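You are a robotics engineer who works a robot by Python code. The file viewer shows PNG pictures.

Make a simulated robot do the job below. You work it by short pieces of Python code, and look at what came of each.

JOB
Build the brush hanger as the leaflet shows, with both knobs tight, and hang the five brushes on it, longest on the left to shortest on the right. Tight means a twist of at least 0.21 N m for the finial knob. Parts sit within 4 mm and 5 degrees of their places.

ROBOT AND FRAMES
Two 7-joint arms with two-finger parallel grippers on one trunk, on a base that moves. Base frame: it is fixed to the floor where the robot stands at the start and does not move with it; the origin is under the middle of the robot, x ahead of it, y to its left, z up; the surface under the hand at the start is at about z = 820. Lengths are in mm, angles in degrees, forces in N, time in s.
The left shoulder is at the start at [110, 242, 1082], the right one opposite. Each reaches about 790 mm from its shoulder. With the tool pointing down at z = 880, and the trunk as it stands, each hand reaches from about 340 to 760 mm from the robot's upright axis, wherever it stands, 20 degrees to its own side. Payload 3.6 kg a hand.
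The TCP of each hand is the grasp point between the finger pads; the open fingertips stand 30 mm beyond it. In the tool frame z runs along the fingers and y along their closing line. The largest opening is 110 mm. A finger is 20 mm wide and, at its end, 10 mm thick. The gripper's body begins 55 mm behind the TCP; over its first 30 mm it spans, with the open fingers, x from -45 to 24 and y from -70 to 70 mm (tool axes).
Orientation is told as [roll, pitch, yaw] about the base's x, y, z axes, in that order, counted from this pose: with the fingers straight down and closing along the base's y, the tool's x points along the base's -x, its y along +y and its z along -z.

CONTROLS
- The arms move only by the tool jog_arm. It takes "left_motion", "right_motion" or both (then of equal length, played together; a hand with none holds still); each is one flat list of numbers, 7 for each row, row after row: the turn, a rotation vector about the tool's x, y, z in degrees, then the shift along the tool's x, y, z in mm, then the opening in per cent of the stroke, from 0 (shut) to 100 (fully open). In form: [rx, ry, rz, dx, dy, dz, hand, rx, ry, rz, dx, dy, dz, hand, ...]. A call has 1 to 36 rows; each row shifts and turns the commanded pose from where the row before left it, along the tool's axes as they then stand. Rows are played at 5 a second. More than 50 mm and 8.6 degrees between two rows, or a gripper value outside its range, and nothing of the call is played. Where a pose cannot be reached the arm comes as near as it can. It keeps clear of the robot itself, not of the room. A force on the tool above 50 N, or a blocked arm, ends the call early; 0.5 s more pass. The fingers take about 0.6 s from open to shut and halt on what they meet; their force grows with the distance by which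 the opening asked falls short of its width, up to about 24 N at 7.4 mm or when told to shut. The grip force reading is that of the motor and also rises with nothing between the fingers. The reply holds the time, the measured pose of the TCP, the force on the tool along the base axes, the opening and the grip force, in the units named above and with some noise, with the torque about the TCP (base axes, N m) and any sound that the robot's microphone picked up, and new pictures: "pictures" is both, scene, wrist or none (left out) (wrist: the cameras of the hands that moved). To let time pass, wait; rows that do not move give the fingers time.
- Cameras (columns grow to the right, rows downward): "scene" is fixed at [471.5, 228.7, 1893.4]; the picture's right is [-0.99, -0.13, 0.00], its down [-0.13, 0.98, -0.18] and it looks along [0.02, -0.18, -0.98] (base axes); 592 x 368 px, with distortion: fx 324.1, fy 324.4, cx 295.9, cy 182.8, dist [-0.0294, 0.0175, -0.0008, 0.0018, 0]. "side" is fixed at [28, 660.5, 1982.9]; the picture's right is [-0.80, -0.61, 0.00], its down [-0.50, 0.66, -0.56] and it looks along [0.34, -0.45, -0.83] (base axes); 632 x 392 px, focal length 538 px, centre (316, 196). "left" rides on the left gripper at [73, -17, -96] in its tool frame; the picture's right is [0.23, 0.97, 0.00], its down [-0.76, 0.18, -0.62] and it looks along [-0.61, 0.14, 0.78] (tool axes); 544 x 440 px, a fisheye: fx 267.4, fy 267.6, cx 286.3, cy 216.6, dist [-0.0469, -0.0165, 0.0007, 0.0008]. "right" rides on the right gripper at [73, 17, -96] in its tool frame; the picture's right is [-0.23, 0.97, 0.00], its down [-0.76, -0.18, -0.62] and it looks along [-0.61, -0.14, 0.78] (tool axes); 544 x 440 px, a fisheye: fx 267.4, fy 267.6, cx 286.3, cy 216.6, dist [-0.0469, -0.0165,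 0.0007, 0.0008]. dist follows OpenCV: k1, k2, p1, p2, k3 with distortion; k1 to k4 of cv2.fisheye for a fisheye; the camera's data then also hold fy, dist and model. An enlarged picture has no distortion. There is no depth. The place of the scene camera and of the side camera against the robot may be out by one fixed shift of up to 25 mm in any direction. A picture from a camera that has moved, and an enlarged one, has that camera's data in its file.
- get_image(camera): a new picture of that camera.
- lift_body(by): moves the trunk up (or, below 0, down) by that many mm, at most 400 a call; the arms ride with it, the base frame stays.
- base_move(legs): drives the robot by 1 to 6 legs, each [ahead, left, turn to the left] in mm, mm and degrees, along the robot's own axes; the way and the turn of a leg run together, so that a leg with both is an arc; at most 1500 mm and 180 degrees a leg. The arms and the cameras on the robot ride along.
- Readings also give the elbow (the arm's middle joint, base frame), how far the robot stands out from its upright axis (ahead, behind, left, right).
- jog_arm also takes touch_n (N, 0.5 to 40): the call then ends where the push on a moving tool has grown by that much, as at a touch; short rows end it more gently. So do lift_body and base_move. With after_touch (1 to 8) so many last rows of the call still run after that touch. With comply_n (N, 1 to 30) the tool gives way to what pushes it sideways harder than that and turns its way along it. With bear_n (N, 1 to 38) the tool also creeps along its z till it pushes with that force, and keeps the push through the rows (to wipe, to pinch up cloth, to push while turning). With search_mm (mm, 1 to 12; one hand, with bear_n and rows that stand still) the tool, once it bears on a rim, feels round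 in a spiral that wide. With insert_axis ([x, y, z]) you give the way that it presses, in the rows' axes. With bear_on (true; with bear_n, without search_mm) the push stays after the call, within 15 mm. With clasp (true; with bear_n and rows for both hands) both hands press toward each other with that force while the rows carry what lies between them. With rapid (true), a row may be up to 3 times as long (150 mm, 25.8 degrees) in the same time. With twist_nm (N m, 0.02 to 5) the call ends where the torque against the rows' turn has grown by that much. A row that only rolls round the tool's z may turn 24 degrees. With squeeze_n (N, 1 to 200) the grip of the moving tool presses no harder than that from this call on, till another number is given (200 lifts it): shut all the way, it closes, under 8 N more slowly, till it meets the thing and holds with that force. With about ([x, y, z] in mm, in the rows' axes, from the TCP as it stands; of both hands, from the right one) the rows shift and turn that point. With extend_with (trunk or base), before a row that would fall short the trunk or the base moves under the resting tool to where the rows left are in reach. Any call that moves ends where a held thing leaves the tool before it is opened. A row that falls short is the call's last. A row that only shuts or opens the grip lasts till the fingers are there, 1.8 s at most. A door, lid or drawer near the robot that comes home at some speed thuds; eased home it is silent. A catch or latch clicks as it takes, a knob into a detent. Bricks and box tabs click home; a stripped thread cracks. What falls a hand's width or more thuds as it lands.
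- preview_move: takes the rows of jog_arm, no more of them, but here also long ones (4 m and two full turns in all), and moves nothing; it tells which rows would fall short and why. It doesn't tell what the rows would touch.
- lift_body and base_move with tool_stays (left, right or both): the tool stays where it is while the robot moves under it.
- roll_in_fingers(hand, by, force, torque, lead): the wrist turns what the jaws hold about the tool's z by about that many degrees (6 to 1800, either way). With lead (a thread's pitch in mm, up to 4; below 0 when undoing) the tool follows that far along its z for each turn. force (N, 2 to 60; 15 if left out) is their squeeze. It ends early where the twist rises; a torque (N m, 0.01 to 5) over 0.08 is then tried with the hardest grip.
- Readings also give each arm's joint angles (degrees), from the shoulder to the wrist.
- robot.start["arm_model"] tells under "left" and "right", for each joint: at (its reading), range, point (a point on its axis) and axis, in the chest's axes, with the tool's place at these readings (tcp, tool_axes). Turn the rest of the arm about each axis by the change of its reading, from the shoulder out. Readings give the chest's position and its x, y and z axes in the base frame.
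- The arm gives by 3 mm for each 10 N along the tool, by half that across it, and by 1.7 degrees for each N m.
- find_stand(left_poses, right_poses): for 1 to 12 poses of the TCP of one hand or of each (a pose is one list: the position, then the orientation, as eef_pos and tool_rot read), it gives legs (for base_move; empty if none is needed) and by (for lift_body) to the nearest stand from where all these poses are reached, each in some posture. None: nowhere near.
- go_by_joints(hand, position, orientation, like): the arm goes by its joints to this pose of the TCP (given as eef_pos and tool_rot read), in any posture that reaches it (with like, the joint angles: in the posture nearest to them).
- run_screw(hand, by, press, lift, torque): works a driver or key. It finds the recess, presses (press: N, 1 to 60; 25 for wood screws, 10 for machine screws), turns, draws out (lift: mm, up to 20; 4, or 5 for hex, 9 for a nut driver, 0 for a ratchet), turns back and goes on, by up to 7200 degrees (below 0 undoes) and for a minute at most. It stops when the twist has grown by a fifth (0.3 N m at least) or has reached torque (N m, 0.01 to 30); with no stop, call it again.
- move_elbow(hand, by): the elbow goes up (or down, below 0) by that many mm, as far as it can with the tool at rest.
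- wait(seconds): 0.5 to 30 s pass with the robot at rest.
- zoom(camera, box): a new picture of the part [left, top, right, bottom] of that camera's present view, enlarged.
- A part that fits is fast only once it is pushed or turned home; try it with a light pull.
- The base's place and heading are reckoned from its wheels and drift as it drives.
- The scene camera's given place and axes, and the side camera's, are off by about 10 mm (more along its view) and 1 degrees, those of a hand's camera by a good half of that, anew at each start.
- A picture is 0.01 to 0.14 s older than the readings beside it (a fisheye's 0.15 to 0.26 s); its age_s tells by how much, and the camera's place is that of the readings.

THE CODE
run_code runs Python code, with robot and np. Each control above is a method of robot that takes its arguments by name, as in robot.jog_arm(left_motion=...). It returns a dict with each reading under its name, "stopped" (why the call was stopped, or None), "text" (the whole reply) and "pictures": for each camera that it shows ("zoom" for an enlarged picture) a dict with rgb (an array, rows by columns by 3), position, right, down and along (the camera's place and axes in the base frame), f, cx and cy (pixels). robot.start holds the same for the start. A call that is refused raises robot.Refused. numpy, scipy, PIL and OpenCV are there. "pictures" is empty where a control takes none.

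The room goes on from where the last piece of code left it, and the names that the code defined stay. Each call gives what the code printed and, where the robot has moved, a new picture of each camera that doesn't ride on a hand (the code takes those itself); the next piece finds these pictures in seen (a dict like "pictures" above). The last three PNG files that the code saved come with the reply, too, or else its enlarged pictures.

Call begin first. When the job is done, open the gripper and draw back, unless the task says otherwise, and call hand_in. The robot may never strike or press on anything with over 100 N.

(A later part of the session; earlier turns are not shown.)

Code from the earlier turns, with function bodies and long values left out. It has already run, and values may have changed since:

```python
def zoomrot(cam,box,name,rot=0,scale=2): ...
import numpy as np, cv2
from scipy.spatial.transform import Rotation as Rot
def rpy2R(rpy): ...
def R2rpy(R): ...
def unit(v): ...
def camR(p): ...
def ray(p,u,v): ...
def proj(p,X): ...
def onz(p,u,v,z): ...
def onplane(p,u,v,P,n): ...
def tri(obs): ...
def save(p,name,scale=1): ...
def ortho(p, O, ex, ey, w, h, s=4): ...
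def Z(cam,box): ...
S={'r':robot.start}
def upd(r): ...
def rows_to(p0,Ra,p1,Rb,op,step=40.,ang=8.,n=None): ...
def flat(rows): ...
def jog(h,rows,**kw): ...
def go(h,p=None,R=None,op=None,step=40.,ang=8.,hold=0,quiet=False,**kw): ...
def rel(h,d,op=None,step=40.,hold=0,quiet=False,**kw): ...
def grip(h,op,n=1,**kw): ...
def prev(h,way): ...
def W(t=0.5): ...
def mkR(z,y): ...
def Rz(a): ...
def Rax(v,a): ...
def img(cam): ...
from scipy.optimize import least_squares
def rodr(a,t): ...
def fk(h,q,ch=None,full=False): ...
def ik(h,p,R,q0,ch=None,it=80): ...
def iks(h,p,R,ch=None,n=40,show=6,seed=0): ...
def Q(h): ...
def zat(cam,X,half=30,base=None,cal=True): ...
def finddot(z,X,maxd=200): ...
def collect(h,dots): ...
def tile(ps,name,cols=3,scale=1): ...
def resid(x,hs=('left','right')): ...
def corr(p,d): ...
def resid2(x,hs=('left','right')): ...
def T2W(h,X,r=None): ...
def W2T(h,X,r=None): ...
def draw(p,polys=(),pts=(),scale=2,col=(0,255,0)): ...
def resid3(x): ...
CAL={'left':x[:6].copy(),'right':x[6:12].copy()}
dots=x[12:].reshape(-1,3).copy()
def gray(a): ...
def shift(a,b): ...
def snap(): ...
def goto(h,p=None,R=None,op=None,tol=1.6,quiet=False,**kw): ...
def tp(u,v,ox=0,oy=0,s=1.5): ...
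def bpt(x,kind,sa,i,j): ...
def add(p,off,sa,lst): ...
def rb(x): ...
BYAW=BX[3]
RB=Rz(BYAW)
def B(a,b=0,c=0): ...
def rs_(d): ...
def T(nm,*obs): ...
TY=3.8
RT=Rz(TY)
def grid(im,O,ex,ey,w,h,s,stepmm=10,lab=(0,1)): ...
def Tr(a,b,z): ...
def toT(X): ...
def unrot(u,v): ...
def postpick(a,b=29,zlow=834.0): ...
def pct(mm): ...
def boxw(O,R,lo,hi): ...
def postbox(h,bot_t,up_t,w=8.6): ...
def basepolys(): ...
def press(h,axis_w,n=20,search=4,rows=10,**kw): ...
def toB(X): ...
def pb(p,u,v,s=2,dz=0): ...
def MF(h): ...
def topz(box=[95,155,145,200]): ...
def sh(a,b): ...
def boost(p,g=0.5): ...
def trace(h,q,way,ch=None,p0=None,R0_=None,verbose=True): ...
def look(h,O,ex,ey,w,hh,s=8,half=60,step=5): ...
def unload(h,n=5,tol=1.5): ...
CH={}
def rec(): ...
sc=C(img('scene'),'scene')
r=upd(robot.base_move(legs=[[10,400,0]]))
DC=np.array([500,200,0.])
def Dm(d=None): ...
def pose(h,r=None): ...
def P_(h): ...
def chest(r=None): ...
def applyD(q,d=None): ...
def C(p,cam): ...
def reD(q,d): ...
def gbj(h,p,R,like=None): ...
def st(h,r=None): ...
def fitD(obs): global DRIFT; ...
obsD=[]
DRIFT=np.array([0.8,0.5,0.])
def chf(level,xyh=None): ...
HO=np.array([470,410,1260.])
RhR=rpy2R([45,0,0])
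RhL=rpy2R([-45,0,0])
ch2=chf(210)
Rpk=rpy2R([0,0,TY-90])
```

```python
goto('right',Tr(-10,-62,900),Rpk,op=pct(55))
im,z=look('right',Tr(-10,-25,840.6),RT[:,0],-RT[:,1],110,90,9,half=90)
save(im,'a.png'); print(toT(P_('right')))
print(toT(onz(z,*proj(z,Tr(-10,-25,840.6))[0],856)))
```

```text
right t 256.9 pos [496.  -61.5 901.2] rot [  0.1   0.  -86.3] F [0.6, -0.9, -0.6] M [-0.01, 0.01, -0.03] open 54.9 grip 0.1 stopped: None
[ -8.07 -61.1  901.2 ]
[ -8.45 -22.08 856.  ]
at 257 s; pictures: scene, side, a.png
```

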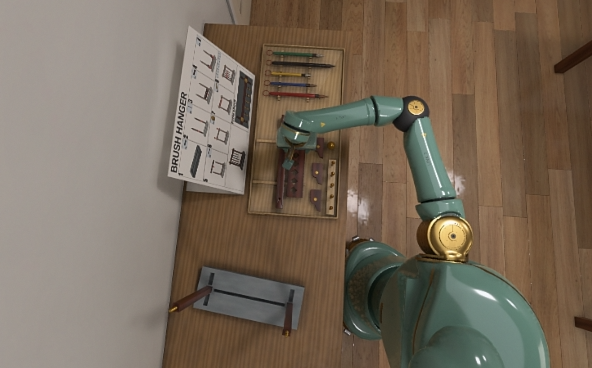

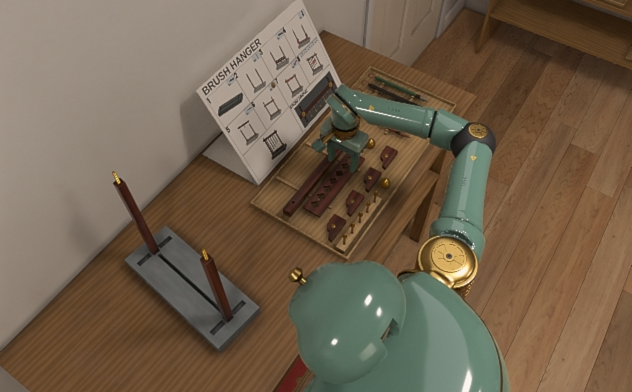

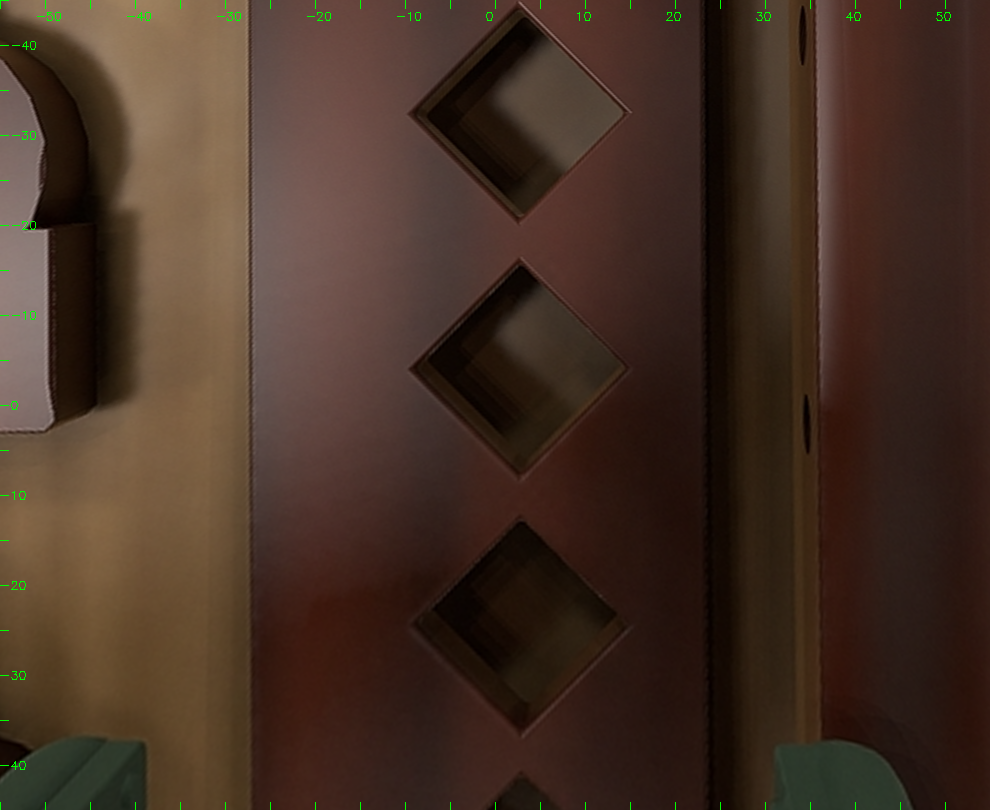

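```python
goto('right',Tr(-18,-24,895),Rpk,quiet=True)
go('right',Tr(-18,-24,875),Rpk,step=6,hold=1,touch_n=4)
go('right',Tr(-2,-24,875),Rpk,step=3,hold=1,touch_n=8)
go('right',Tr(-10,-24,877),Rpk,step=6,quiet=True)
goto('right',Tr(-11.8,-62,885),Rpk,op=pct(59),tol=1.2)
im,z=look('right',Tr(-10,-25,840.6),RT[:,0],-RT[:,1],110,90,9,half=90)
save(im,'a.png'); print(toT(P_('right')))
```

```text
right t 258.9 pos [484.1 -23.8 871.9] rot [  0.    0.  -86.3] F [0.3, 0.3, -0.4] M [-0.03, 0.04, 0.0] open 54.9 grip 0.1 stopped: None
right t 260.5 pos [498.9 -25.1 875.7] rot [  0.    0.4 -85.8] F [0.0, 0.6, -0.2] M [0.0, -0.03, 0.02] open 54.8 grip 0.0 stopped: None
right t 262.9 pos [493.  -62.9 884.7] rot [  0.   -0.2 -86.3] F [-1.5, 0.6, 0.0] M [-0.02, 0.02, 0.0] open 59.0 grip 0.2 stopped: None
[-11.15 -62.3  884.7 ]
at 263 s; pictures: scene, side, a.png
```

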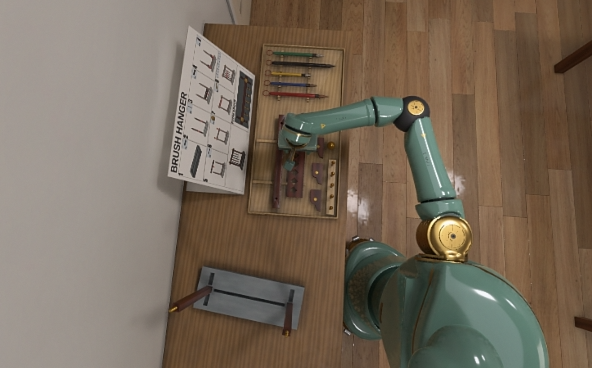

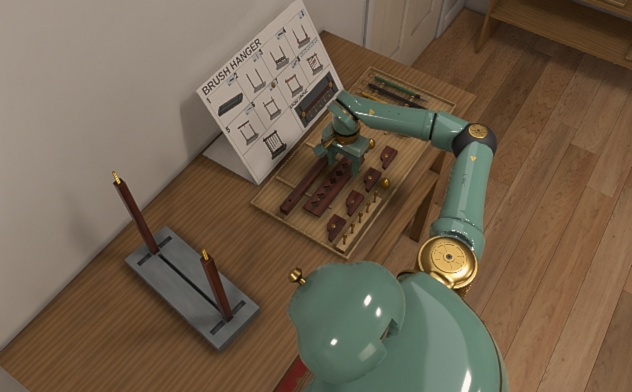

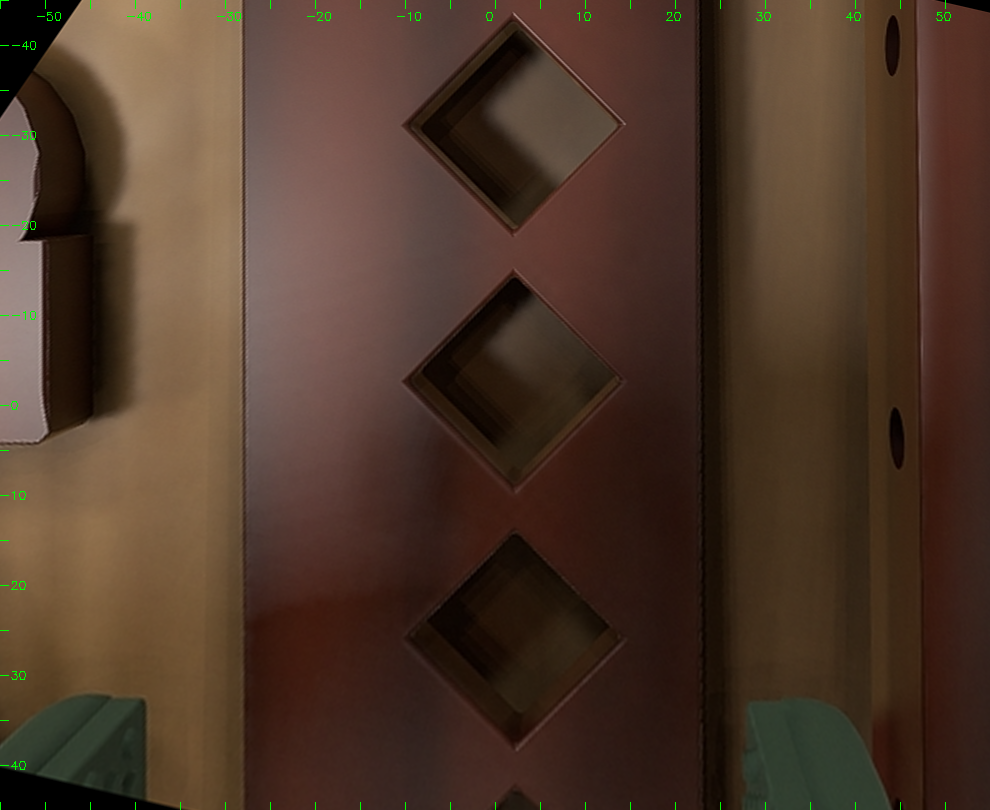

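```python
go('right',Tr(-12.6,-62,880),Rpk,op=pct(58),hold=1,quiet=True)
r=go('right',Tr(-12.6,-62,860),Rpk,step=5,hold=1,touch_n=5)
if P_('right')[2]<863:
    grip('right',0,n=2); W(0.5); st('right')
    # panel frame: X along length, Y normal, Z toward top edge; origin at middle of bottom edge
    def inhand(h,O,Rm): p,R=pose(h); return R.T@(np.array(O)-p),R.T@Rm
    def held(h,IH): p,R=pose(h); return p+R@IH[0],R@IH[1]
    Rpan=np.array([RT[:,1],np.cross(RT[:,0],RT[:,1]),RT[:,0]]).T
    IHR=inhand('right',Tr(-12.6-25.4,-22.3,836.8),Rpan); IHR[0][1]=-25.4; print(IHR)
    rel('right',[0,0,40],step=10,hold=2)
    def panelpolys(O,Rm):
        out=boxw(O,Rm,[-110.3,-3.8,0],[110.3,3.8,50.8])
        for k in range(-3,4):
            for y in(3.8,-3.8): out.append([O+Rm@[k*28.8+dx,y,30.3+dz] for dx,dz in((12.2,0),(0,12.2),(-12.2,0),(0,-12.2),(12.2,0))])
        return out
    O,Rm=held('right',IHR); z=zat('right',O+Rm@[20,0,25],100); save(draw(z,panelpolys(O,Rm)),'a.png')
```

```text
right t 265.3 pos [491.5 -61.7 861.5] rot [ -0.1   0.1 -85.8] F [-0.6, -0.8, -0.5] M [-0.02, 0.02, -0.01] open 57.6 grip 0.0 stopped: None
right t 266.1 pos [491.5 -61.8 861.6] rot [ -0.1   0.1 -85.8] F [-0.6, -0.4, 0.7] M [0.01, 0.03, 0.0] open 51.1 grip 23.7 stopped: None
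right t 266.6 pos [491.5 -61.7 861.8] rot [  0.    0.1 -85.8] F [-0.4, 0.3, -0.4] M [0.01, -0.03, 0.01] open 51.1 grip 24.2 stopped: None
(array([ 38.83, -25.4 ,  25.07]), array([[ 1.  ,  0.  , -0.01],
       [ 0.01,  0.  ,  1.  ],
       [ 0.  , -1.  , -0.  ]]))
right t 267.9 pos [490.7 -61.1 903. ] rot [  0.    0.1 -85.8] F [0.9, 0.8, -0.3] M [0.01, 0.0, 0.0] open 51.1 grip 24.1 stopped: None
at 268 s; pictures: scene, side, a.png
```

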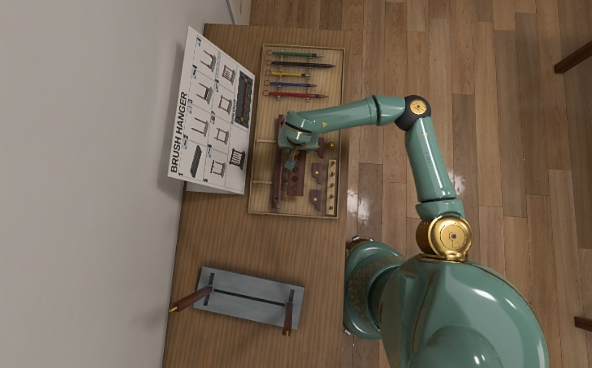

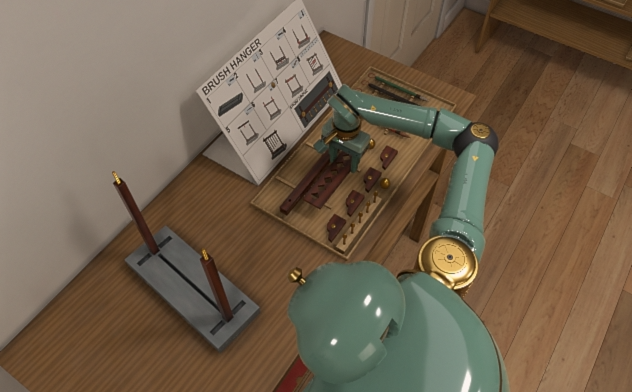

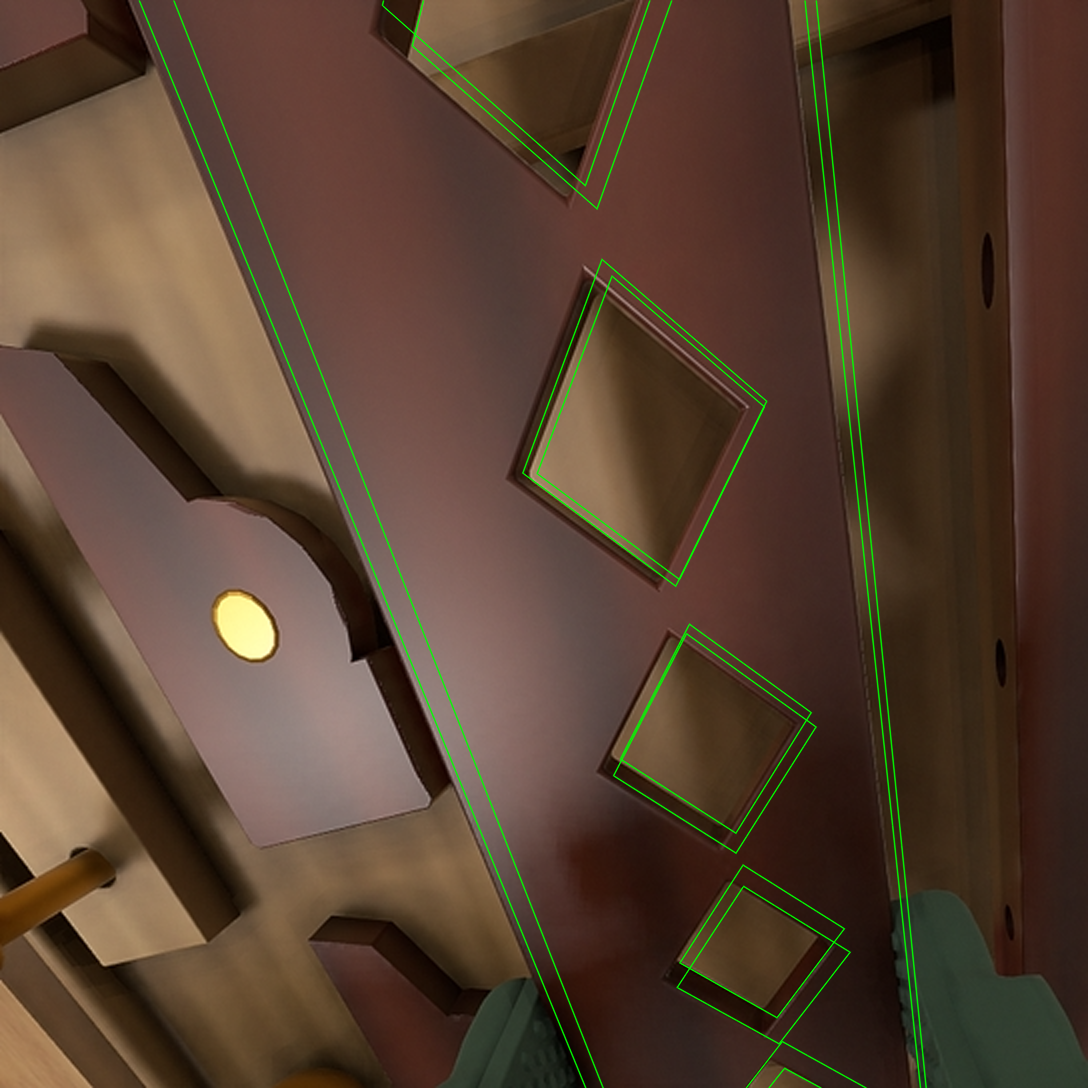

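```python
IHR[0][1]-=1.0
go('right',[470,-20,1060],Rpk,step=30,quiet=True)
upd(robot.lift_body(by=200)); st('right'); st('left')
HO=np.array([480,410,1270.])
Rm=RhR@IHR[1]; pR=HO-Rm@[0,0,25]-RhR@IHR[0]; print(pR,Rm)
prev('right',[([480,150,1270],rpy2R([20,0,-45])),(pR,RhR)])
O=HO-Rm@[0,0,25]
for sg in(1,-1):
    RL=mkR(-Rm[:,2],sg*Rm[:,1]); pL=O+Rm@[14.4,0,52]; print(sg,R2rpy(RL))
    prev('left',[([450,700,1330],mkR(-Rm[:,2],sg*Rm[:,1])),(pL+60*Rm[:,2],RL),(pL,RL)])
```

```text
right t 272.6 pos [ 471.1  -20.2 1259.6] rot [  0.2   0.1 -86.4] F [-0.5, -0.7, -0.9] M [-0.01, -0.01, 0.0] open 51.1 grip 24.0 stopped: None
left t 272.6 pos [ 390.1 1011.3 1240.4] rot [ -1.6   1.2 -59.6] F [0.5, 0.4, 0.0] M [0.02, 0.0, 0.01] open 110.0 grip 0.1 stopped: None
[ 518.66  393.26 1288.72] [[-1.   -0.    0.01]
 [ 0.01 -0.71  0.71]
 [ 0.    0.71  0.71]]
every row is in reach
1 [ 45.    -0.21 179.65]
every row is in reach
-1 [-45.     0.21  -0.35]
left hand would fall short: row 7, 8 (row 7: joint 2, 7 at its end (1 is at the shoulder); short by 73.0 mm and 0.0 degrees; another posture of the arm reaches the last pose; with extend_with the robot looks for a place from which the rows are in reach)
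at 273 s; pictures: scene, side
```

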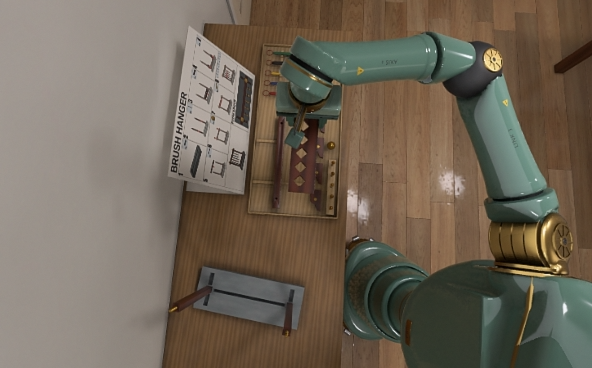

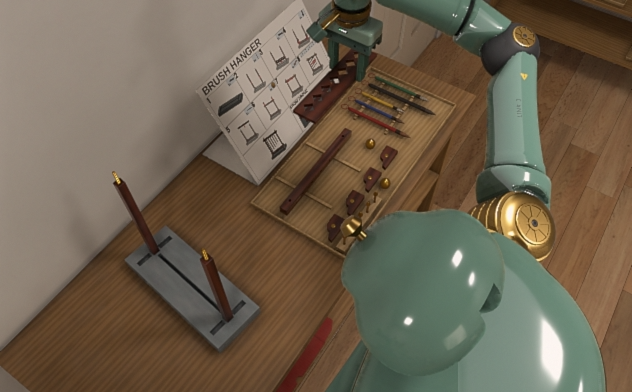

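```python
go('right',[480,150,1270],rpy2R([20,0,-45]),step=30,ang=6,quiet=True)
goto('right',pR,RhR,step=30,ang=6)
O,Rm=held('right',IHR)
RL=mkR(-Rm[:,2],Rm[:,1]); pL=O+Rm@[14.4,0,52]
go('left',[450,700,1350],RL,op=pct(36),quiet=True)
goto('left',pL+50*Rm[:,2],RL,step=30)
z=zat('left',O+Rm@[10,0,40],70); save(draw(z,panelpolys(O,Rm)),'a.png')
z=zat('right',O+Rm@[14,0,50],70); save(draw(z,panelpolys(O,Rm)+[T2W('left',[[10,y,0],[10,y,30],[-10,y,30],[-10,y,0]]) for y in(18,-18)]),'b.png')
```

```text
right t 278.3 pos [ 518.7  394.9 1289.3] rot [45.   0.1  0. ] F [-0.7, 0.0, -0.1] M [-0.03, -0.03, -0.01] open 51.1 grip 23.9 stopped: None
left t 286.2 pos [ 466.3  467.4 1325. ] rot [ 45.1  -0.6 179.7] F [0.7, 0.4, -0.5] M [0.01, -0.01, 0.01] open 35.9 grip 0.0 stopped: None
at 286 s; pictures: scene, side, a.png, b.png
```

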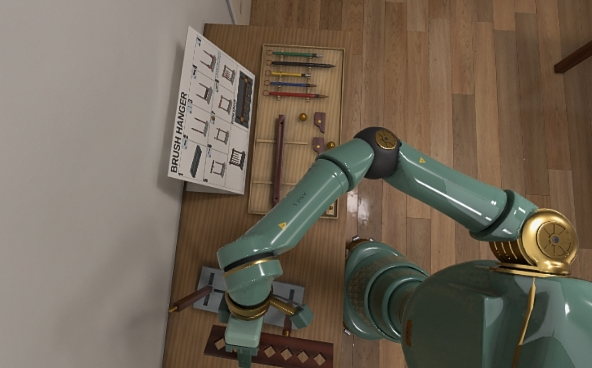

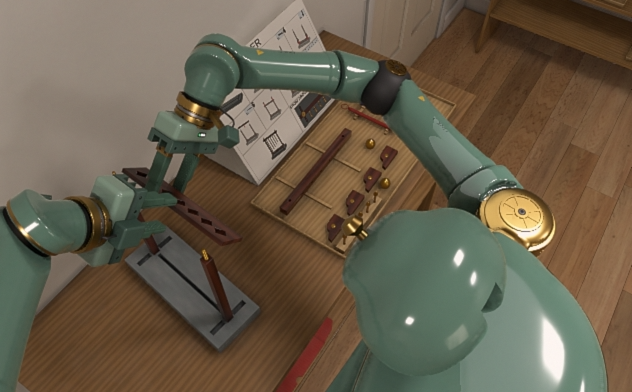

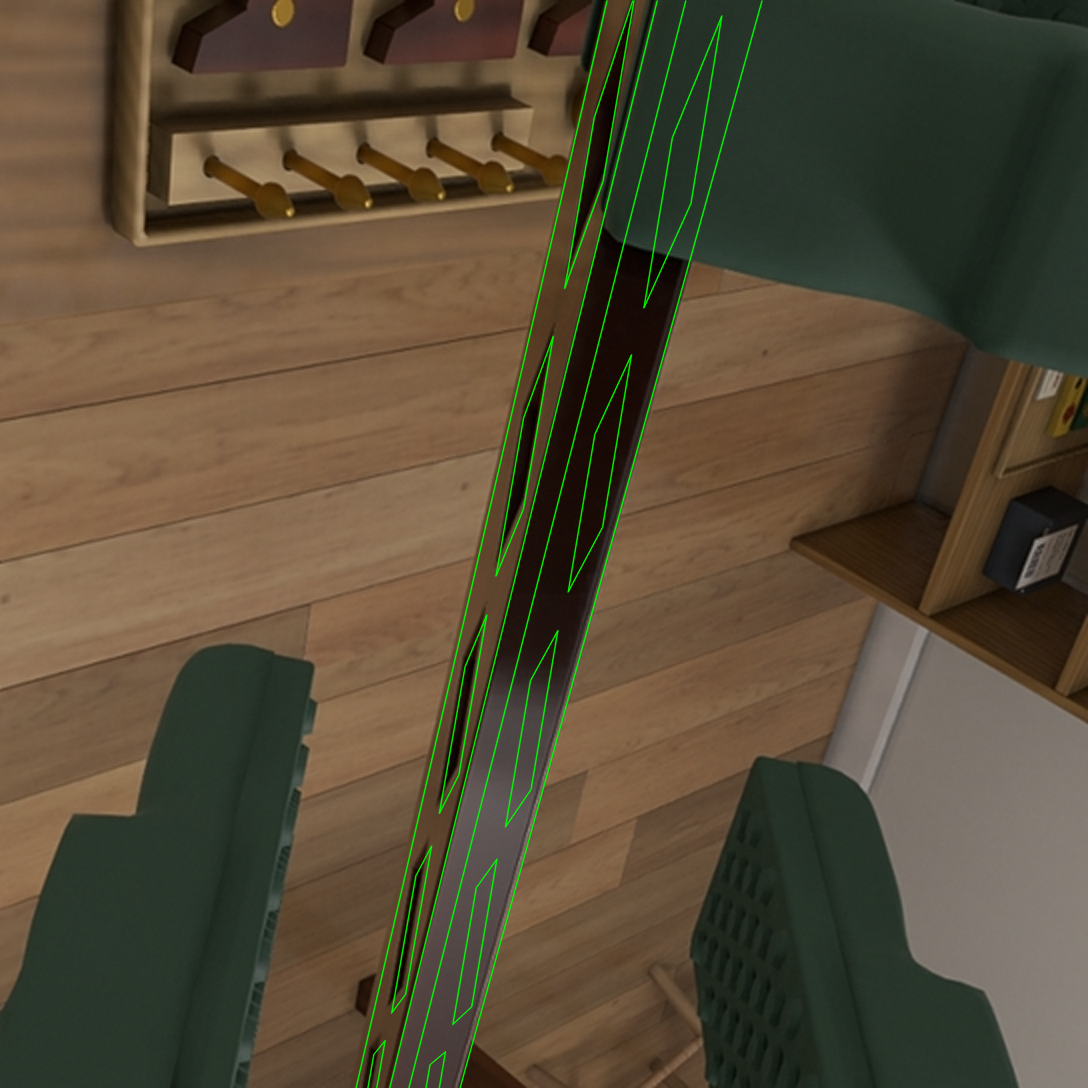

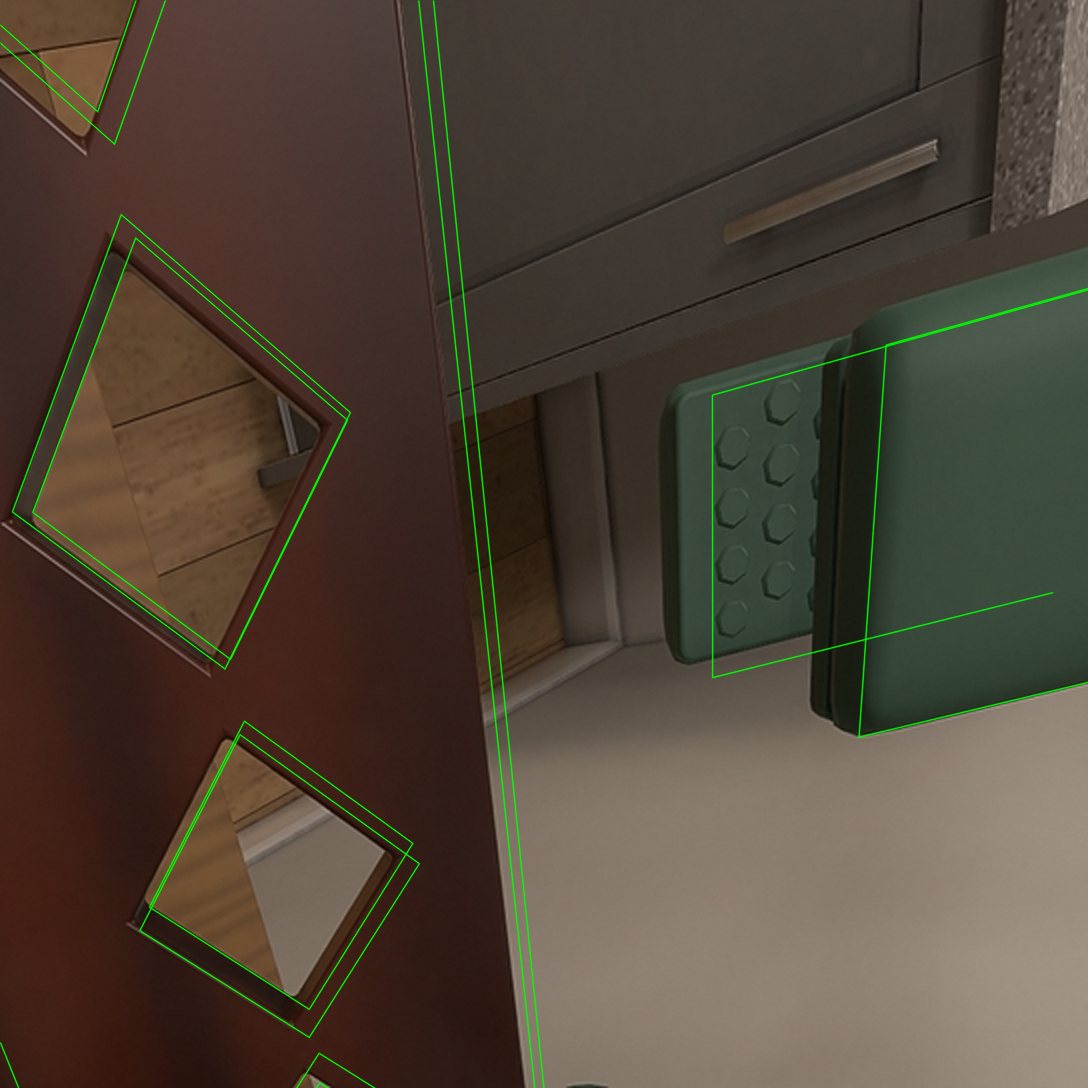

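```python
r=go('left',pL+1*Rm[:,2],RL,step=8,hold=1,touch_n=4)
if not r['stopped']:
    goto('left',pL+1*Rm[:,2],RL,tol=1.2)
    grip('left',0,n=2); W(0.5); st('left'); st('right')
    if 4<S['r']['left_opening']<10:
        O,Rm=held('right',IHR); IHL=inhand('left',O,Rm); print(IHL)
        grip('right',pct(75),n=2)
        p,R=pose('right'); go('right',p-45*R[:,2],step=12)
        O,Rm=held('left',IHL); z=zat('right',O+Rm@[0,0,25],110); save(draw(z,panelpolys(O,Rm)),'b.png')
```

```text
left t 288.9 pos [ 465.9  431.2 1289.2] rot [ 44.9  -0.1 179.7] F [0.0, -0.4, -0.5] M [-0.01, 0.01, 0.03] open 35.9 grip 0.1 stopped: None
left t 291.0 pos [ 465.3  430.6 1289.4] rot [ 44.8  -0.3 179.6] F [0.4, 0.6, 1.0] M [0.02, 0.01, 0.02] open 35.9 grip 0.0 stopped: None
left t 292.0 pos [ 467.   430.7 1289.1] rot [ 44.8  -0.3 179.6] F [0.0, -0.7, -0.8] M [0.02, -0.02, -0.04] open 7.8 grip 24.1 stopped: None
left t 292.5 pos [ 466.9  430.7 1289.1] rot [ 44.8  -0.3 179.6] F [0.1, 0.1, -1.3] M [0.04, 0.01, -0.02] open 7.8 grip 23.9 stopped: None
right t 292.5 pos [ 518.6  393.6 1288.7] rot [45.1  0.2 -0.1] F [-0.6, -0.9, 0.5] M [0.02, 0.01, 0.03] open 51.1 grip 23.7 stopped: None
(array([13.19,  1.05, 52.61]), array([[-1.,  0.,  0.],
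       [ 0.,  1., -0.],
       [-0., -0., -1.]]))
right t 293.3 pos [ 518.3  393.4 1288.5] rot [45.   0.1  0. ] F [0.9, -0.1, -0.3] M [0.03, -0.02, 0.02] open 75.3 grip 0.1 stopped: None
right t 294.5 pos [ 518.5  362.5 1319.8] rot [45.  0.  0.] F [-0.8, 0.3, -0.9] M [-0.01, 0.0, 0.02] open 75.3 grip 0.1 stopped: None
at 295 s; pictures: scene, side, b.png
```

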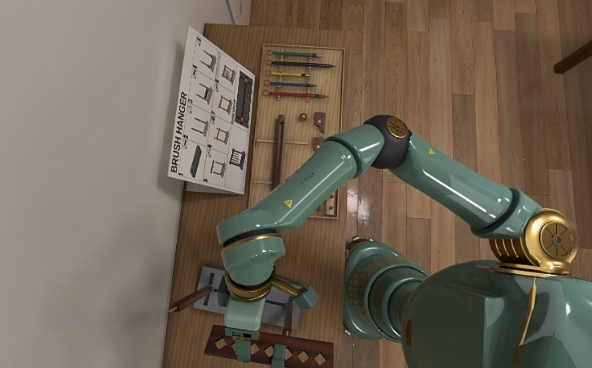

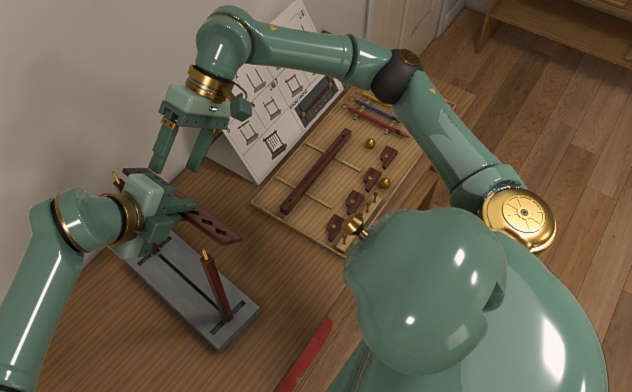

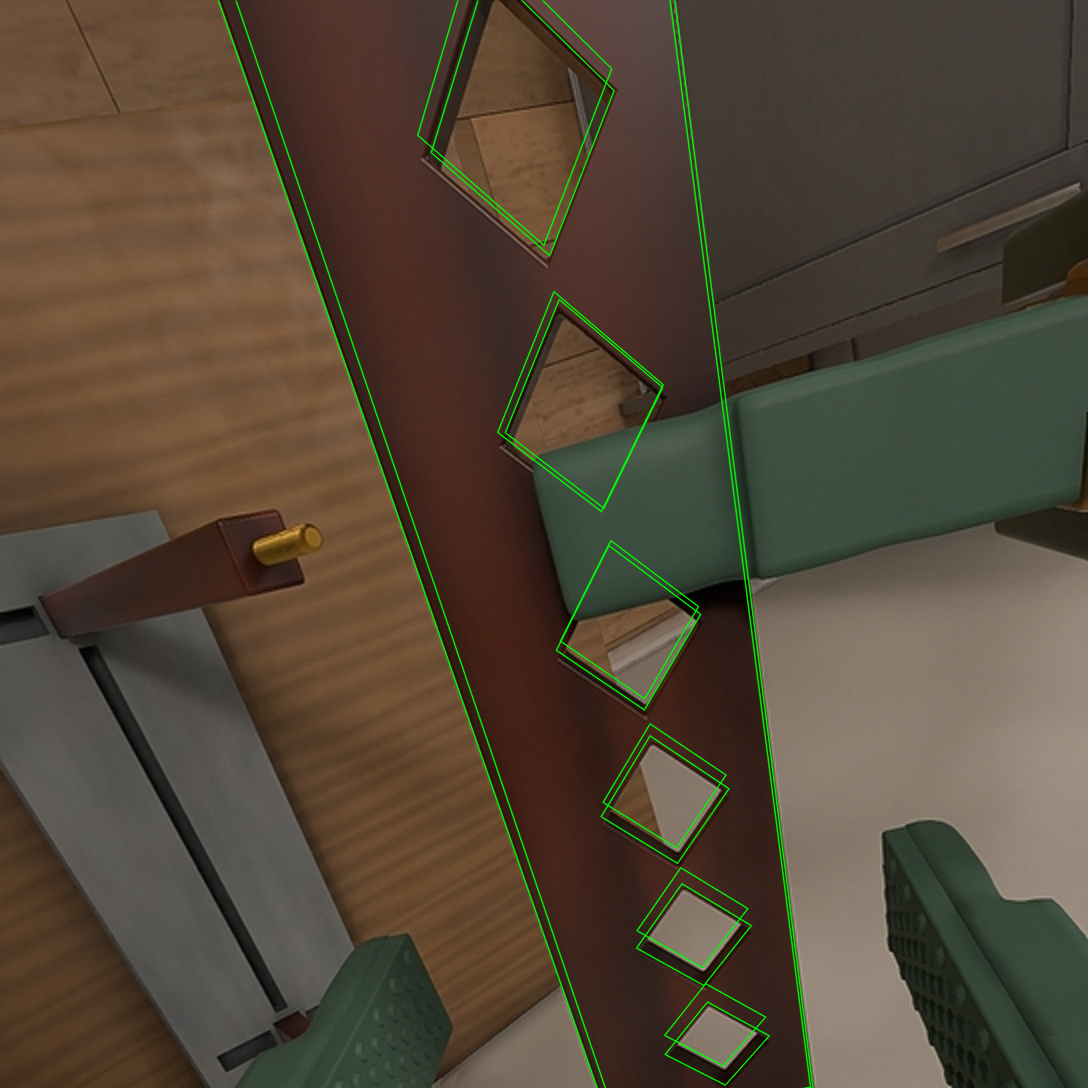

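```python
IHL[0][1]=0; IHL[0][0]+=1.3
def side_R(sgn,tilt): # pointing along sgn*b, tilted down, camera on top
    t=np.radians(tilt); return mkR(RB@[0,sgn*np.cos(t),-np.sin(t)],RB@[sgn,0,0])
Robs=side_R(1,20)
Rpan_t=RB@np.diag([-1.,-1,1])
RLi=Rpan_t@IHL[1].T; print(R2rpy(RLi))
def pfor(IH,O,R): return np.array(O)-R@IH[0]
prev('right',[([500,200,1300],rpy2R([20,0,-60])),([540,230,1200],Robs)])
prev('left',[([520,620,1280],RLi),([560,580,1200],RLi)])
```

```text
[ -0.1    0.12 176.28]
every row is in reach
left hand would fall short: row 4 (row 4: joint 1, 2 at its end (1 is at the shoulder); short by 90.0 mm and 0.0 degrees; another posture of the arm reaches the last pose; with extend_with the robot looks for a place from which the rows are in reach)
at 295 s; pictures: scene, side
```

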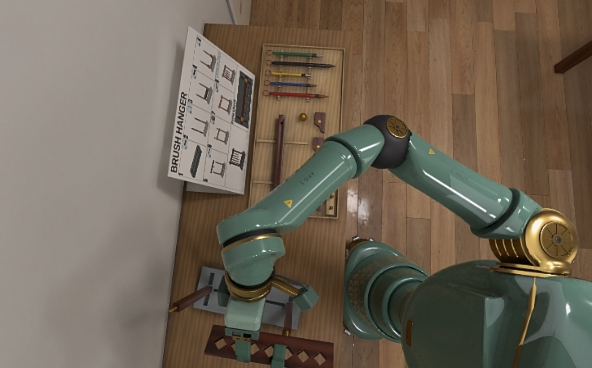

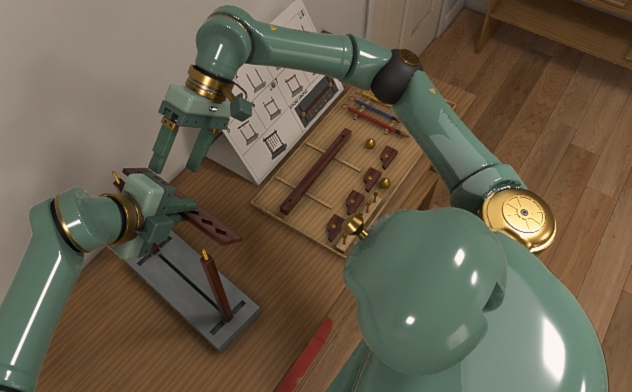

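```python
print(Q('left'),S['r']['left_elbow'],Q('right'),S['r']['right_elbow'])
go('right',[500,200,1300],rpy2R([20,0,-60]),op=100,quiet=True)
goto('right',[540,220,1230],Robs)
iks('left',[500,620,1280],RLi,n=60,show=14);
```

```text
[-59.8 146.7  76.3  96.2 -57.   60.9  33.3] [296.4, 798.7, 1418.2] [  99.3   30.1  -69.6   81.1  -89.8   91.3 -151.9] [337.1, 36.9, 1340.8]
right t 299.9 pos [ 539.9  220.2 1230.2] rot [ -0.1  70.  -93.6] F [-0.6, 0.6, 0.7] M [0.02, 0.02, -0.01] open 110.2 grip 0.1 stopped: None
  margin 19 [ 105.   35.  -76.   85. -140.  145.  -10.] elbow [ 310.  810. 1362.]
  margin 18 [ 104.   35.  -75.   85. -142.  146.  -11.] elbow [ 311.  809. 1359.]
  margin 12 [ 115.   36.  -91.   85.  152. -129.  -88.] elbow [ 297.  813. 1398.]
  margin 10 [ 142.   26. -137.   85.  -73.   94.    3.] elbow [ 254.  769. 1505.]
  margin 10 [ 142.   26. -137.   85.  -73.   94.    3.] elbow [ 254.  768. 1505.]
  margin 8 [ 132.   32. -119.   85.  156. -107. -107.] elbow [ 271.  797. 1464.]
  margin 7 [ 103.   35.  -73.   85.  157. -149.  -71.] elbow [ 313.  808. 1354.]
  margin 5 [ 101.   35.  -70.   85.  159. -153.  -68.] elbow [ 315.  806. 1347.]
  margin 4 [  99.   34.  -66.   85. -159.  160.  -23.] elbow [ 319.  803. 1338.]
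  margin 2 [  98.   33.  -65.   85. -162.  162.  -25.] elbow [ 319.  802. 1336.]
  margin 1 [  98.   33.  -65.   85. -162.  163.  -25.] elbow [ 319.  802. 1335.]
  margin 1 [-51. 146.  67.  85. -98. 111.   5.] elbow [ 277.  804. 1449.]
  margin 1 [ -65.  144.   89.   85.  152. -129.  -88.] elbow [ 297.  813. 1399.]
  margin 1 [-51. 146.  67.  85. -98. 111.   5.] elbow [ 277.  804. 1449.]
at 300 s; pictures: scene, side
```

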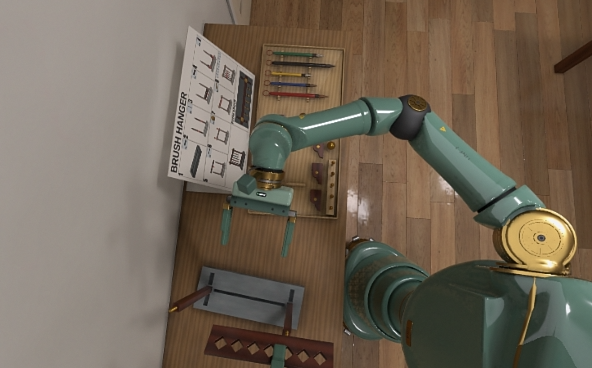

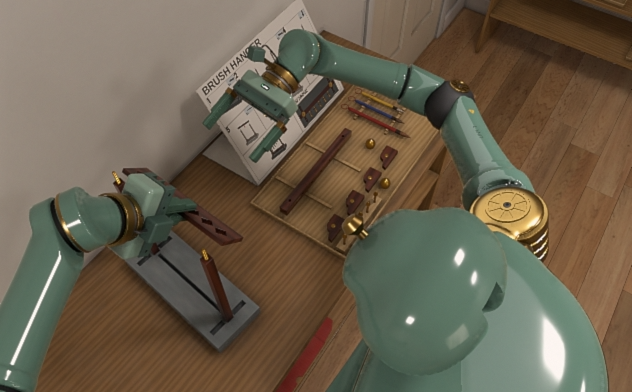

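```python
p,R=pose('left')
r=prev('left',[([400,760,1330],R)])
if 'every row' in r['text']:
    go('left',[400,760,1330],R,step=30)
    q,e=ik('left',[430,780,1300],RLi,[115,50,-90,95,-110,120,10]); print(q,e,Q('left'))
    q0=Q('left'); print(np.array([fk('left',q0+(q-q0)*t)[0] for t in np.linspace(0,1,9)]))
```

```text
every row is in reach
left t 302.8 pos [ 397.7  759.  1331.6] rot [ 45.   -0.3 179.7] F [0.1, 0.2, -0.2] M [-0.01, 0.0, 0.0] open 7.8 grip 23.8 stopped: None
[ 131.     61.26 -104.59   95.49 -121.3   135.36  -20.1 ] 0.010226031544139726 [-36.  106.2  58.9  92.3 -69.7 111.4 -12.9]
[[ 396.03  759.1  1331.22]
 [ 377.81  811.76 1318.32]
 [ 364.3   843.39 1294.12]
 [ 363.28  849.79 1265.93]
 [ 375.03  834.56 1244.19]
 [ 393.51  807.53 1235.98]
 [ 411.66  781.72 1242.87]
 [ 425.    769.66 1264.  ]
 [ 430.    780.   1300.01]]
at 303 s; pictures: scene, side
```

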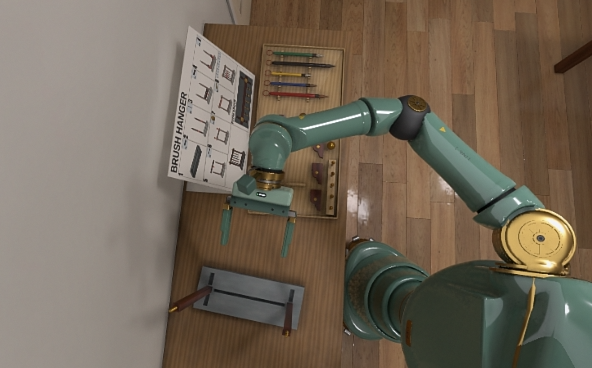

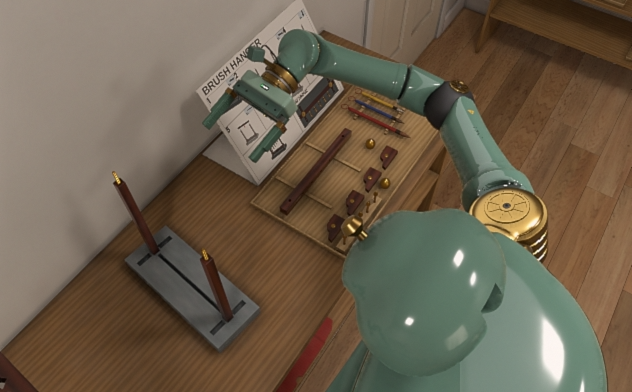

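```python
gbj('left',[430,780,1300],RLi,q)
go('left',[520,620,1220],RLi,quiet=True)
upd(robot.lift_body(by=-200)); st('left'); st('right')
pside=pfor(IHL,B(0,90,14),RLi)
prev('left',[(pside,RLi),(pfor(IHL,B(0,0,14),RLi),RLi),(pfor(IHL,B(0,0,-10),RLi),RLi)])
goto('left',pside,RLi,step=25)
goto('right',B(-10,-150,110),Robs,step=25)
print(Q('left'),S['r']['left_elbow'])
O,Rm=held('left',IHL); z=zat('right',B(0,40,20),135); save(draw(z,panelpolys(O,Rm)[:6]+basepolys()),'a.png')
```

```text
Traceback (most recent call last):
  File "code70", line 2, in <module>
    gbj('left',[430,780,1300],RLi,q)
    ~~~^^^^^^^^^^^^^^^^^^^^^^^^^^^^^
  File "code59", line 24, in gbj
    r=upd(robot.go_by_joints(hand=h,position=[float(x) for x in p],orientation=[float(x) for x in R2rpy(R)],**kw)); st(h,r); print(Q(h)); return r
          ~~~~~~~~~~~~~~~~~~^^^^^^^^^^^^^^^^^^^^^^^^^^^^^^^^^^^^^^^^^^^^^^^^^^^^^^^^^^^^^^^^^^^^^^^^^^^^^^^^^^^^^
Refused: it found no way there; nothing moved
at 303 s; pictures: scene, side
```

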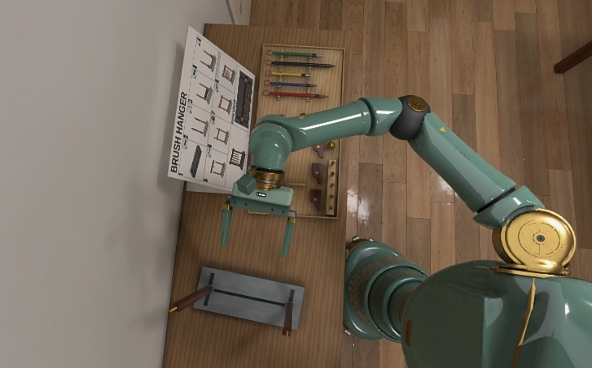

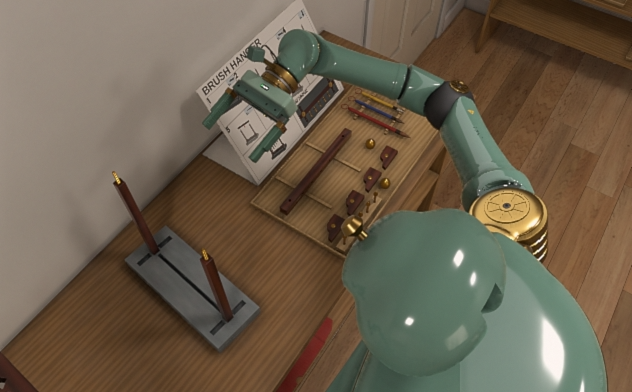

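```python
pe=[430,800,1220]
q,e=ik('left',pe,RLi,[115,60,-90,95,-110,120,-10]); print(q,e)
q0=Q('left'); print(np.array([fk('left',q0+(q-q0)*t)[0] for t in np.linspace(0,1,7)]))
gbj('left',pe,RLi,q)
```

```text
[ 117.66   68.09  -99.81  101.38 -122.87  125.04  -14.59] 0.13452609188737044
[[ 396.03  759.1  1331.22]
 [ 376.28  820.51 1303.52]
 [ 364.56  850.32 1262.42]
 [ 370.85  845.12 1222.23]
 [ 390.56  819.23 1198.48]
 [ 412.91  796.69 1197.33]
 [ 429.92  800.06 1220.06]]
Traceback (most recent call last):
  File "code71", line 5, in <module>
    gbj('left',pe,RLi,q)
    ~~~^^^^^^^^^^^^^^^^^
  File "code59", line 24, in gbj
    r=upd(robot.go_by_joints(hand=h,position=[float(x) for x in p],orientation=[float(x) for x in R2rpy(R)],**kw)); st(h,r); print(Q(h)); return r
          ~~~~~~~~~~~~~~~~~~^^^^^^^^^^^^^^^^^^^^^^^^^^^^^^^^^^^^^^^^^^^^^^^^^^^^^^^^^^^^^^^^^^^^^^^^^^^^^^^^^^^^^
Refused: it found no way there; nothing moved
at 303 s; pictures: scene, side
```

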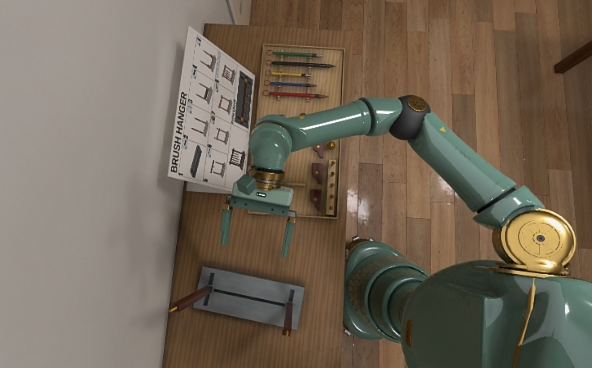

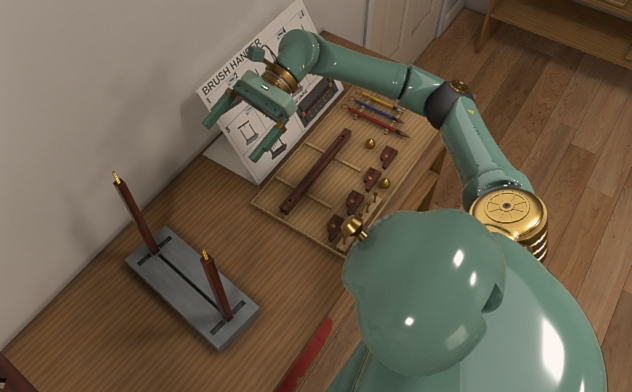

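```python
p,R=pose('left')
done=False
for pe,Re,q0_ in (([400,780,1280],R,[125,65,-100,92,-70,110,-13]),([400,850,1250],R,[110,80,-90,92,-70,110,-13]),([450,700,1250],RLi,[115,45,-90,92,-110,120,0]),([400,900,1200],RLi,[100,80,-90,92,-110,120,-10])):
    q,e=ik('left',pe,Re,q0_); print(pe,q,e)
    try: gbj('left',pe,Re,q); done=True; break
    except robot.Refused as ex: print(ex)
```

```text
[400, 780, 1280] [ 123.81   78.71 -104.35   92.58  -76.39  111.89  -16.54] 0.003214357066093886
it found no way there; nothing moved
[400, 850, 1250] [110.29  80.65 -93.67  80.84 -86.85 124.07 -34.3 ] 0.14332457800405082
left t 307.4 pos [ 400.3  850.3 1250.1] rot [ 45.   -0.4 180. ] F [0.1, -0.7, -1.1] M [0.02, 0.0, 0.01] open 7.8 grip 24.4 stopped: None
[-66.3  99.1  83.7  81.1 -86.5 124.3 -33.9]
at 307 s; pictures: scene, side
```

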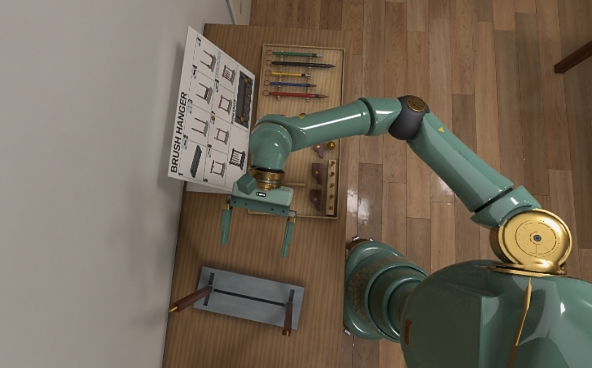

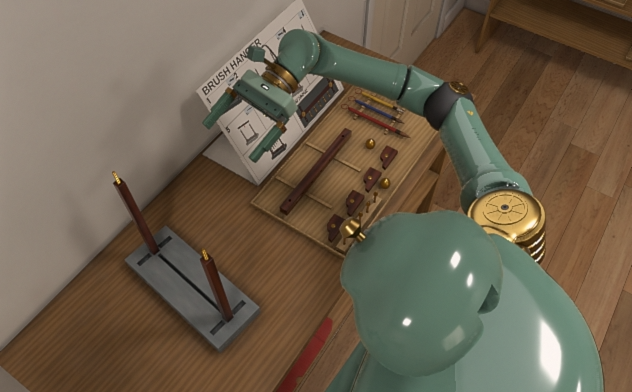

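```python
q0=Q('left')
for j1,j2 in ((-25,90),(20,85),(65,80),(105,72)):
    q=Q('left').copy(); s_=q[0]+q[2]; q[0]=j1;q[1]=j2;q[2]=s_-j1
    p,R=fk('left',q); print(q,p)
    try: gbj('left',p,R,q)
    except robot.Refused as ex: print(ex); break
```

```text
[-25.   90.   42.4  81.1 -86.5 124.3 -33.9] [ 365.59  897.03 1237.27]
left t 309.3 pos [ 365.4  896.9 1237.5] rot [  48.3   -0.3 -171.4] F [-0.3, -0.2, -0.4] M [0.02, -0.02, -0.01] open 7.8 grip 24.1 stopped: None
[-63.9  89.5  81.3  81.8 -86.1 123.8 -33.4]
[ 20.   85.   -2.6  81.8 -86.1 123.8 -33.4] [ 372.06  880.92 1219.27]
left t 312.1 pos [ 370.4  881.  1219.1] rot [  52.9   -0.7 -173.2] F [0.2, -0.4, 0.1] M [0.04, -0.02, 0.03] open 7.8 grip 23.8 stopped: None
[ 17.   84.8  -0.1  82.1 -86.  123.1 -33.4]
[ 65.   80.  -48.1  82.1 -86.  123.1 -33.4] [ 398.64  837.62 1222.44]
left t 314.1 pos [ 398.9  837.3 1221.1] rot [ 52.7  -0.2 179.4] F [-0.8, 1.0, -0.7] M [-0.02, 0.01, 0.01] open 7.8 grip 24.1 stopped: None
[ 60.2  79.9 -42.7  82.5 -86.8 123.3 -33.1]
[105.   72.  -87.5  82.5 -86.8 123.3 -33.1] [ 425.83  788.32 1255.34]
left t 316.0 pos [ 426.2  789.2 1255.2] rot [ 43.5   0.  170.4] F [0.5, -0.5, -2.5] M [-0.05, 0.06, 0.01] open 7.8 grip 24.2 stopped: None
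[ 99.   72.  -79.9  82.6 -89.6 125.  -32.8]
at 316 s; pictures: scene, side
```

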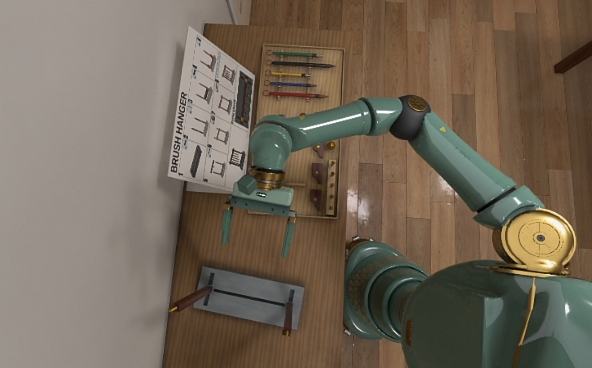

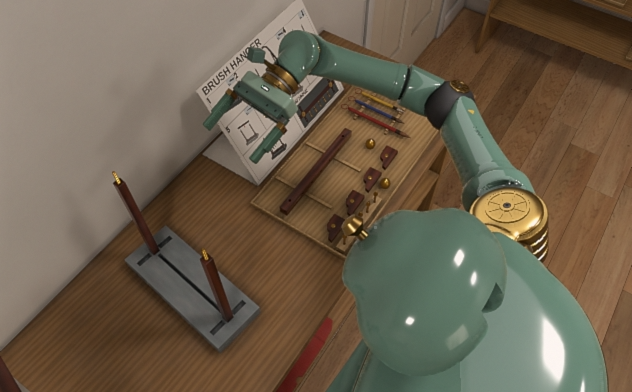

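```python
go('left',[520,620,1220],RLi,quiet=True); print(Q('left'))
upd(robot.lift_body(by=-200)); st('left'); st('right')
pside=pfor(IHL,B(0,90,14),RLi)
r=prev('left',[(pside,RLi),(pfor(IHL,B(0,0,14),RLi),RLi),(pfor(IHL,B(0,0,-10),RLi),RLi)])
goto('left',pside,RLi,step=25)
goto('right',B(-10,-150,110),Robs,step=25)
print(Q('left'),S['r']['left_elbow'])
O,Rm=held('left',IHL); z=zat('right',B(0,40,20),135); save(draw(z,panelpolys(O,Rm)[:6]+basepolys()),'a.png')
```

```text
[ 108.4   36.3  -91.4   84.9 -120.8  121.3    3.1]
left t 320.7 pos [ 519.1  618.3 1022.6] rot [ -0.1   0.3 176.1] F [-0.4, 0.6, -0.9] M [-0.01, 0.0, -0.02] open 7.8 grip 23.9 stopped: None
right t 320.7 pos [ 538.5  220.6 1031.6] rot [  0.4  69.7 -93.3] F [0.1, -0.1, 0.6] M [-0.03, -0.03, -0.03] open 110.2 grip 0.1 stopped: None
every row is in reach
left t 323.5 pos [571.8 500.8 919.7] rot [ -0.2  -0.1 176.4] F [-0.7, -0.1, -1.5] M [0.01, -0.01, -0.01] open 7.8 grip 24.0 stopped: None
right t 326.9 pos [561.  262.3 962.6] rot [ -0.3  70.4 -94.3] F [0.8, -0.1, 0.3] M [0.0, 0.03, 0.0] open 110.2 grip 0.0 stopped: None
[ 107.1   21.4  -92.7   83.3 -121.3  108.2   23.1] [408.6, 737.5, 1114.9]
at 327 s; pictures: scene, side, a.png
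```

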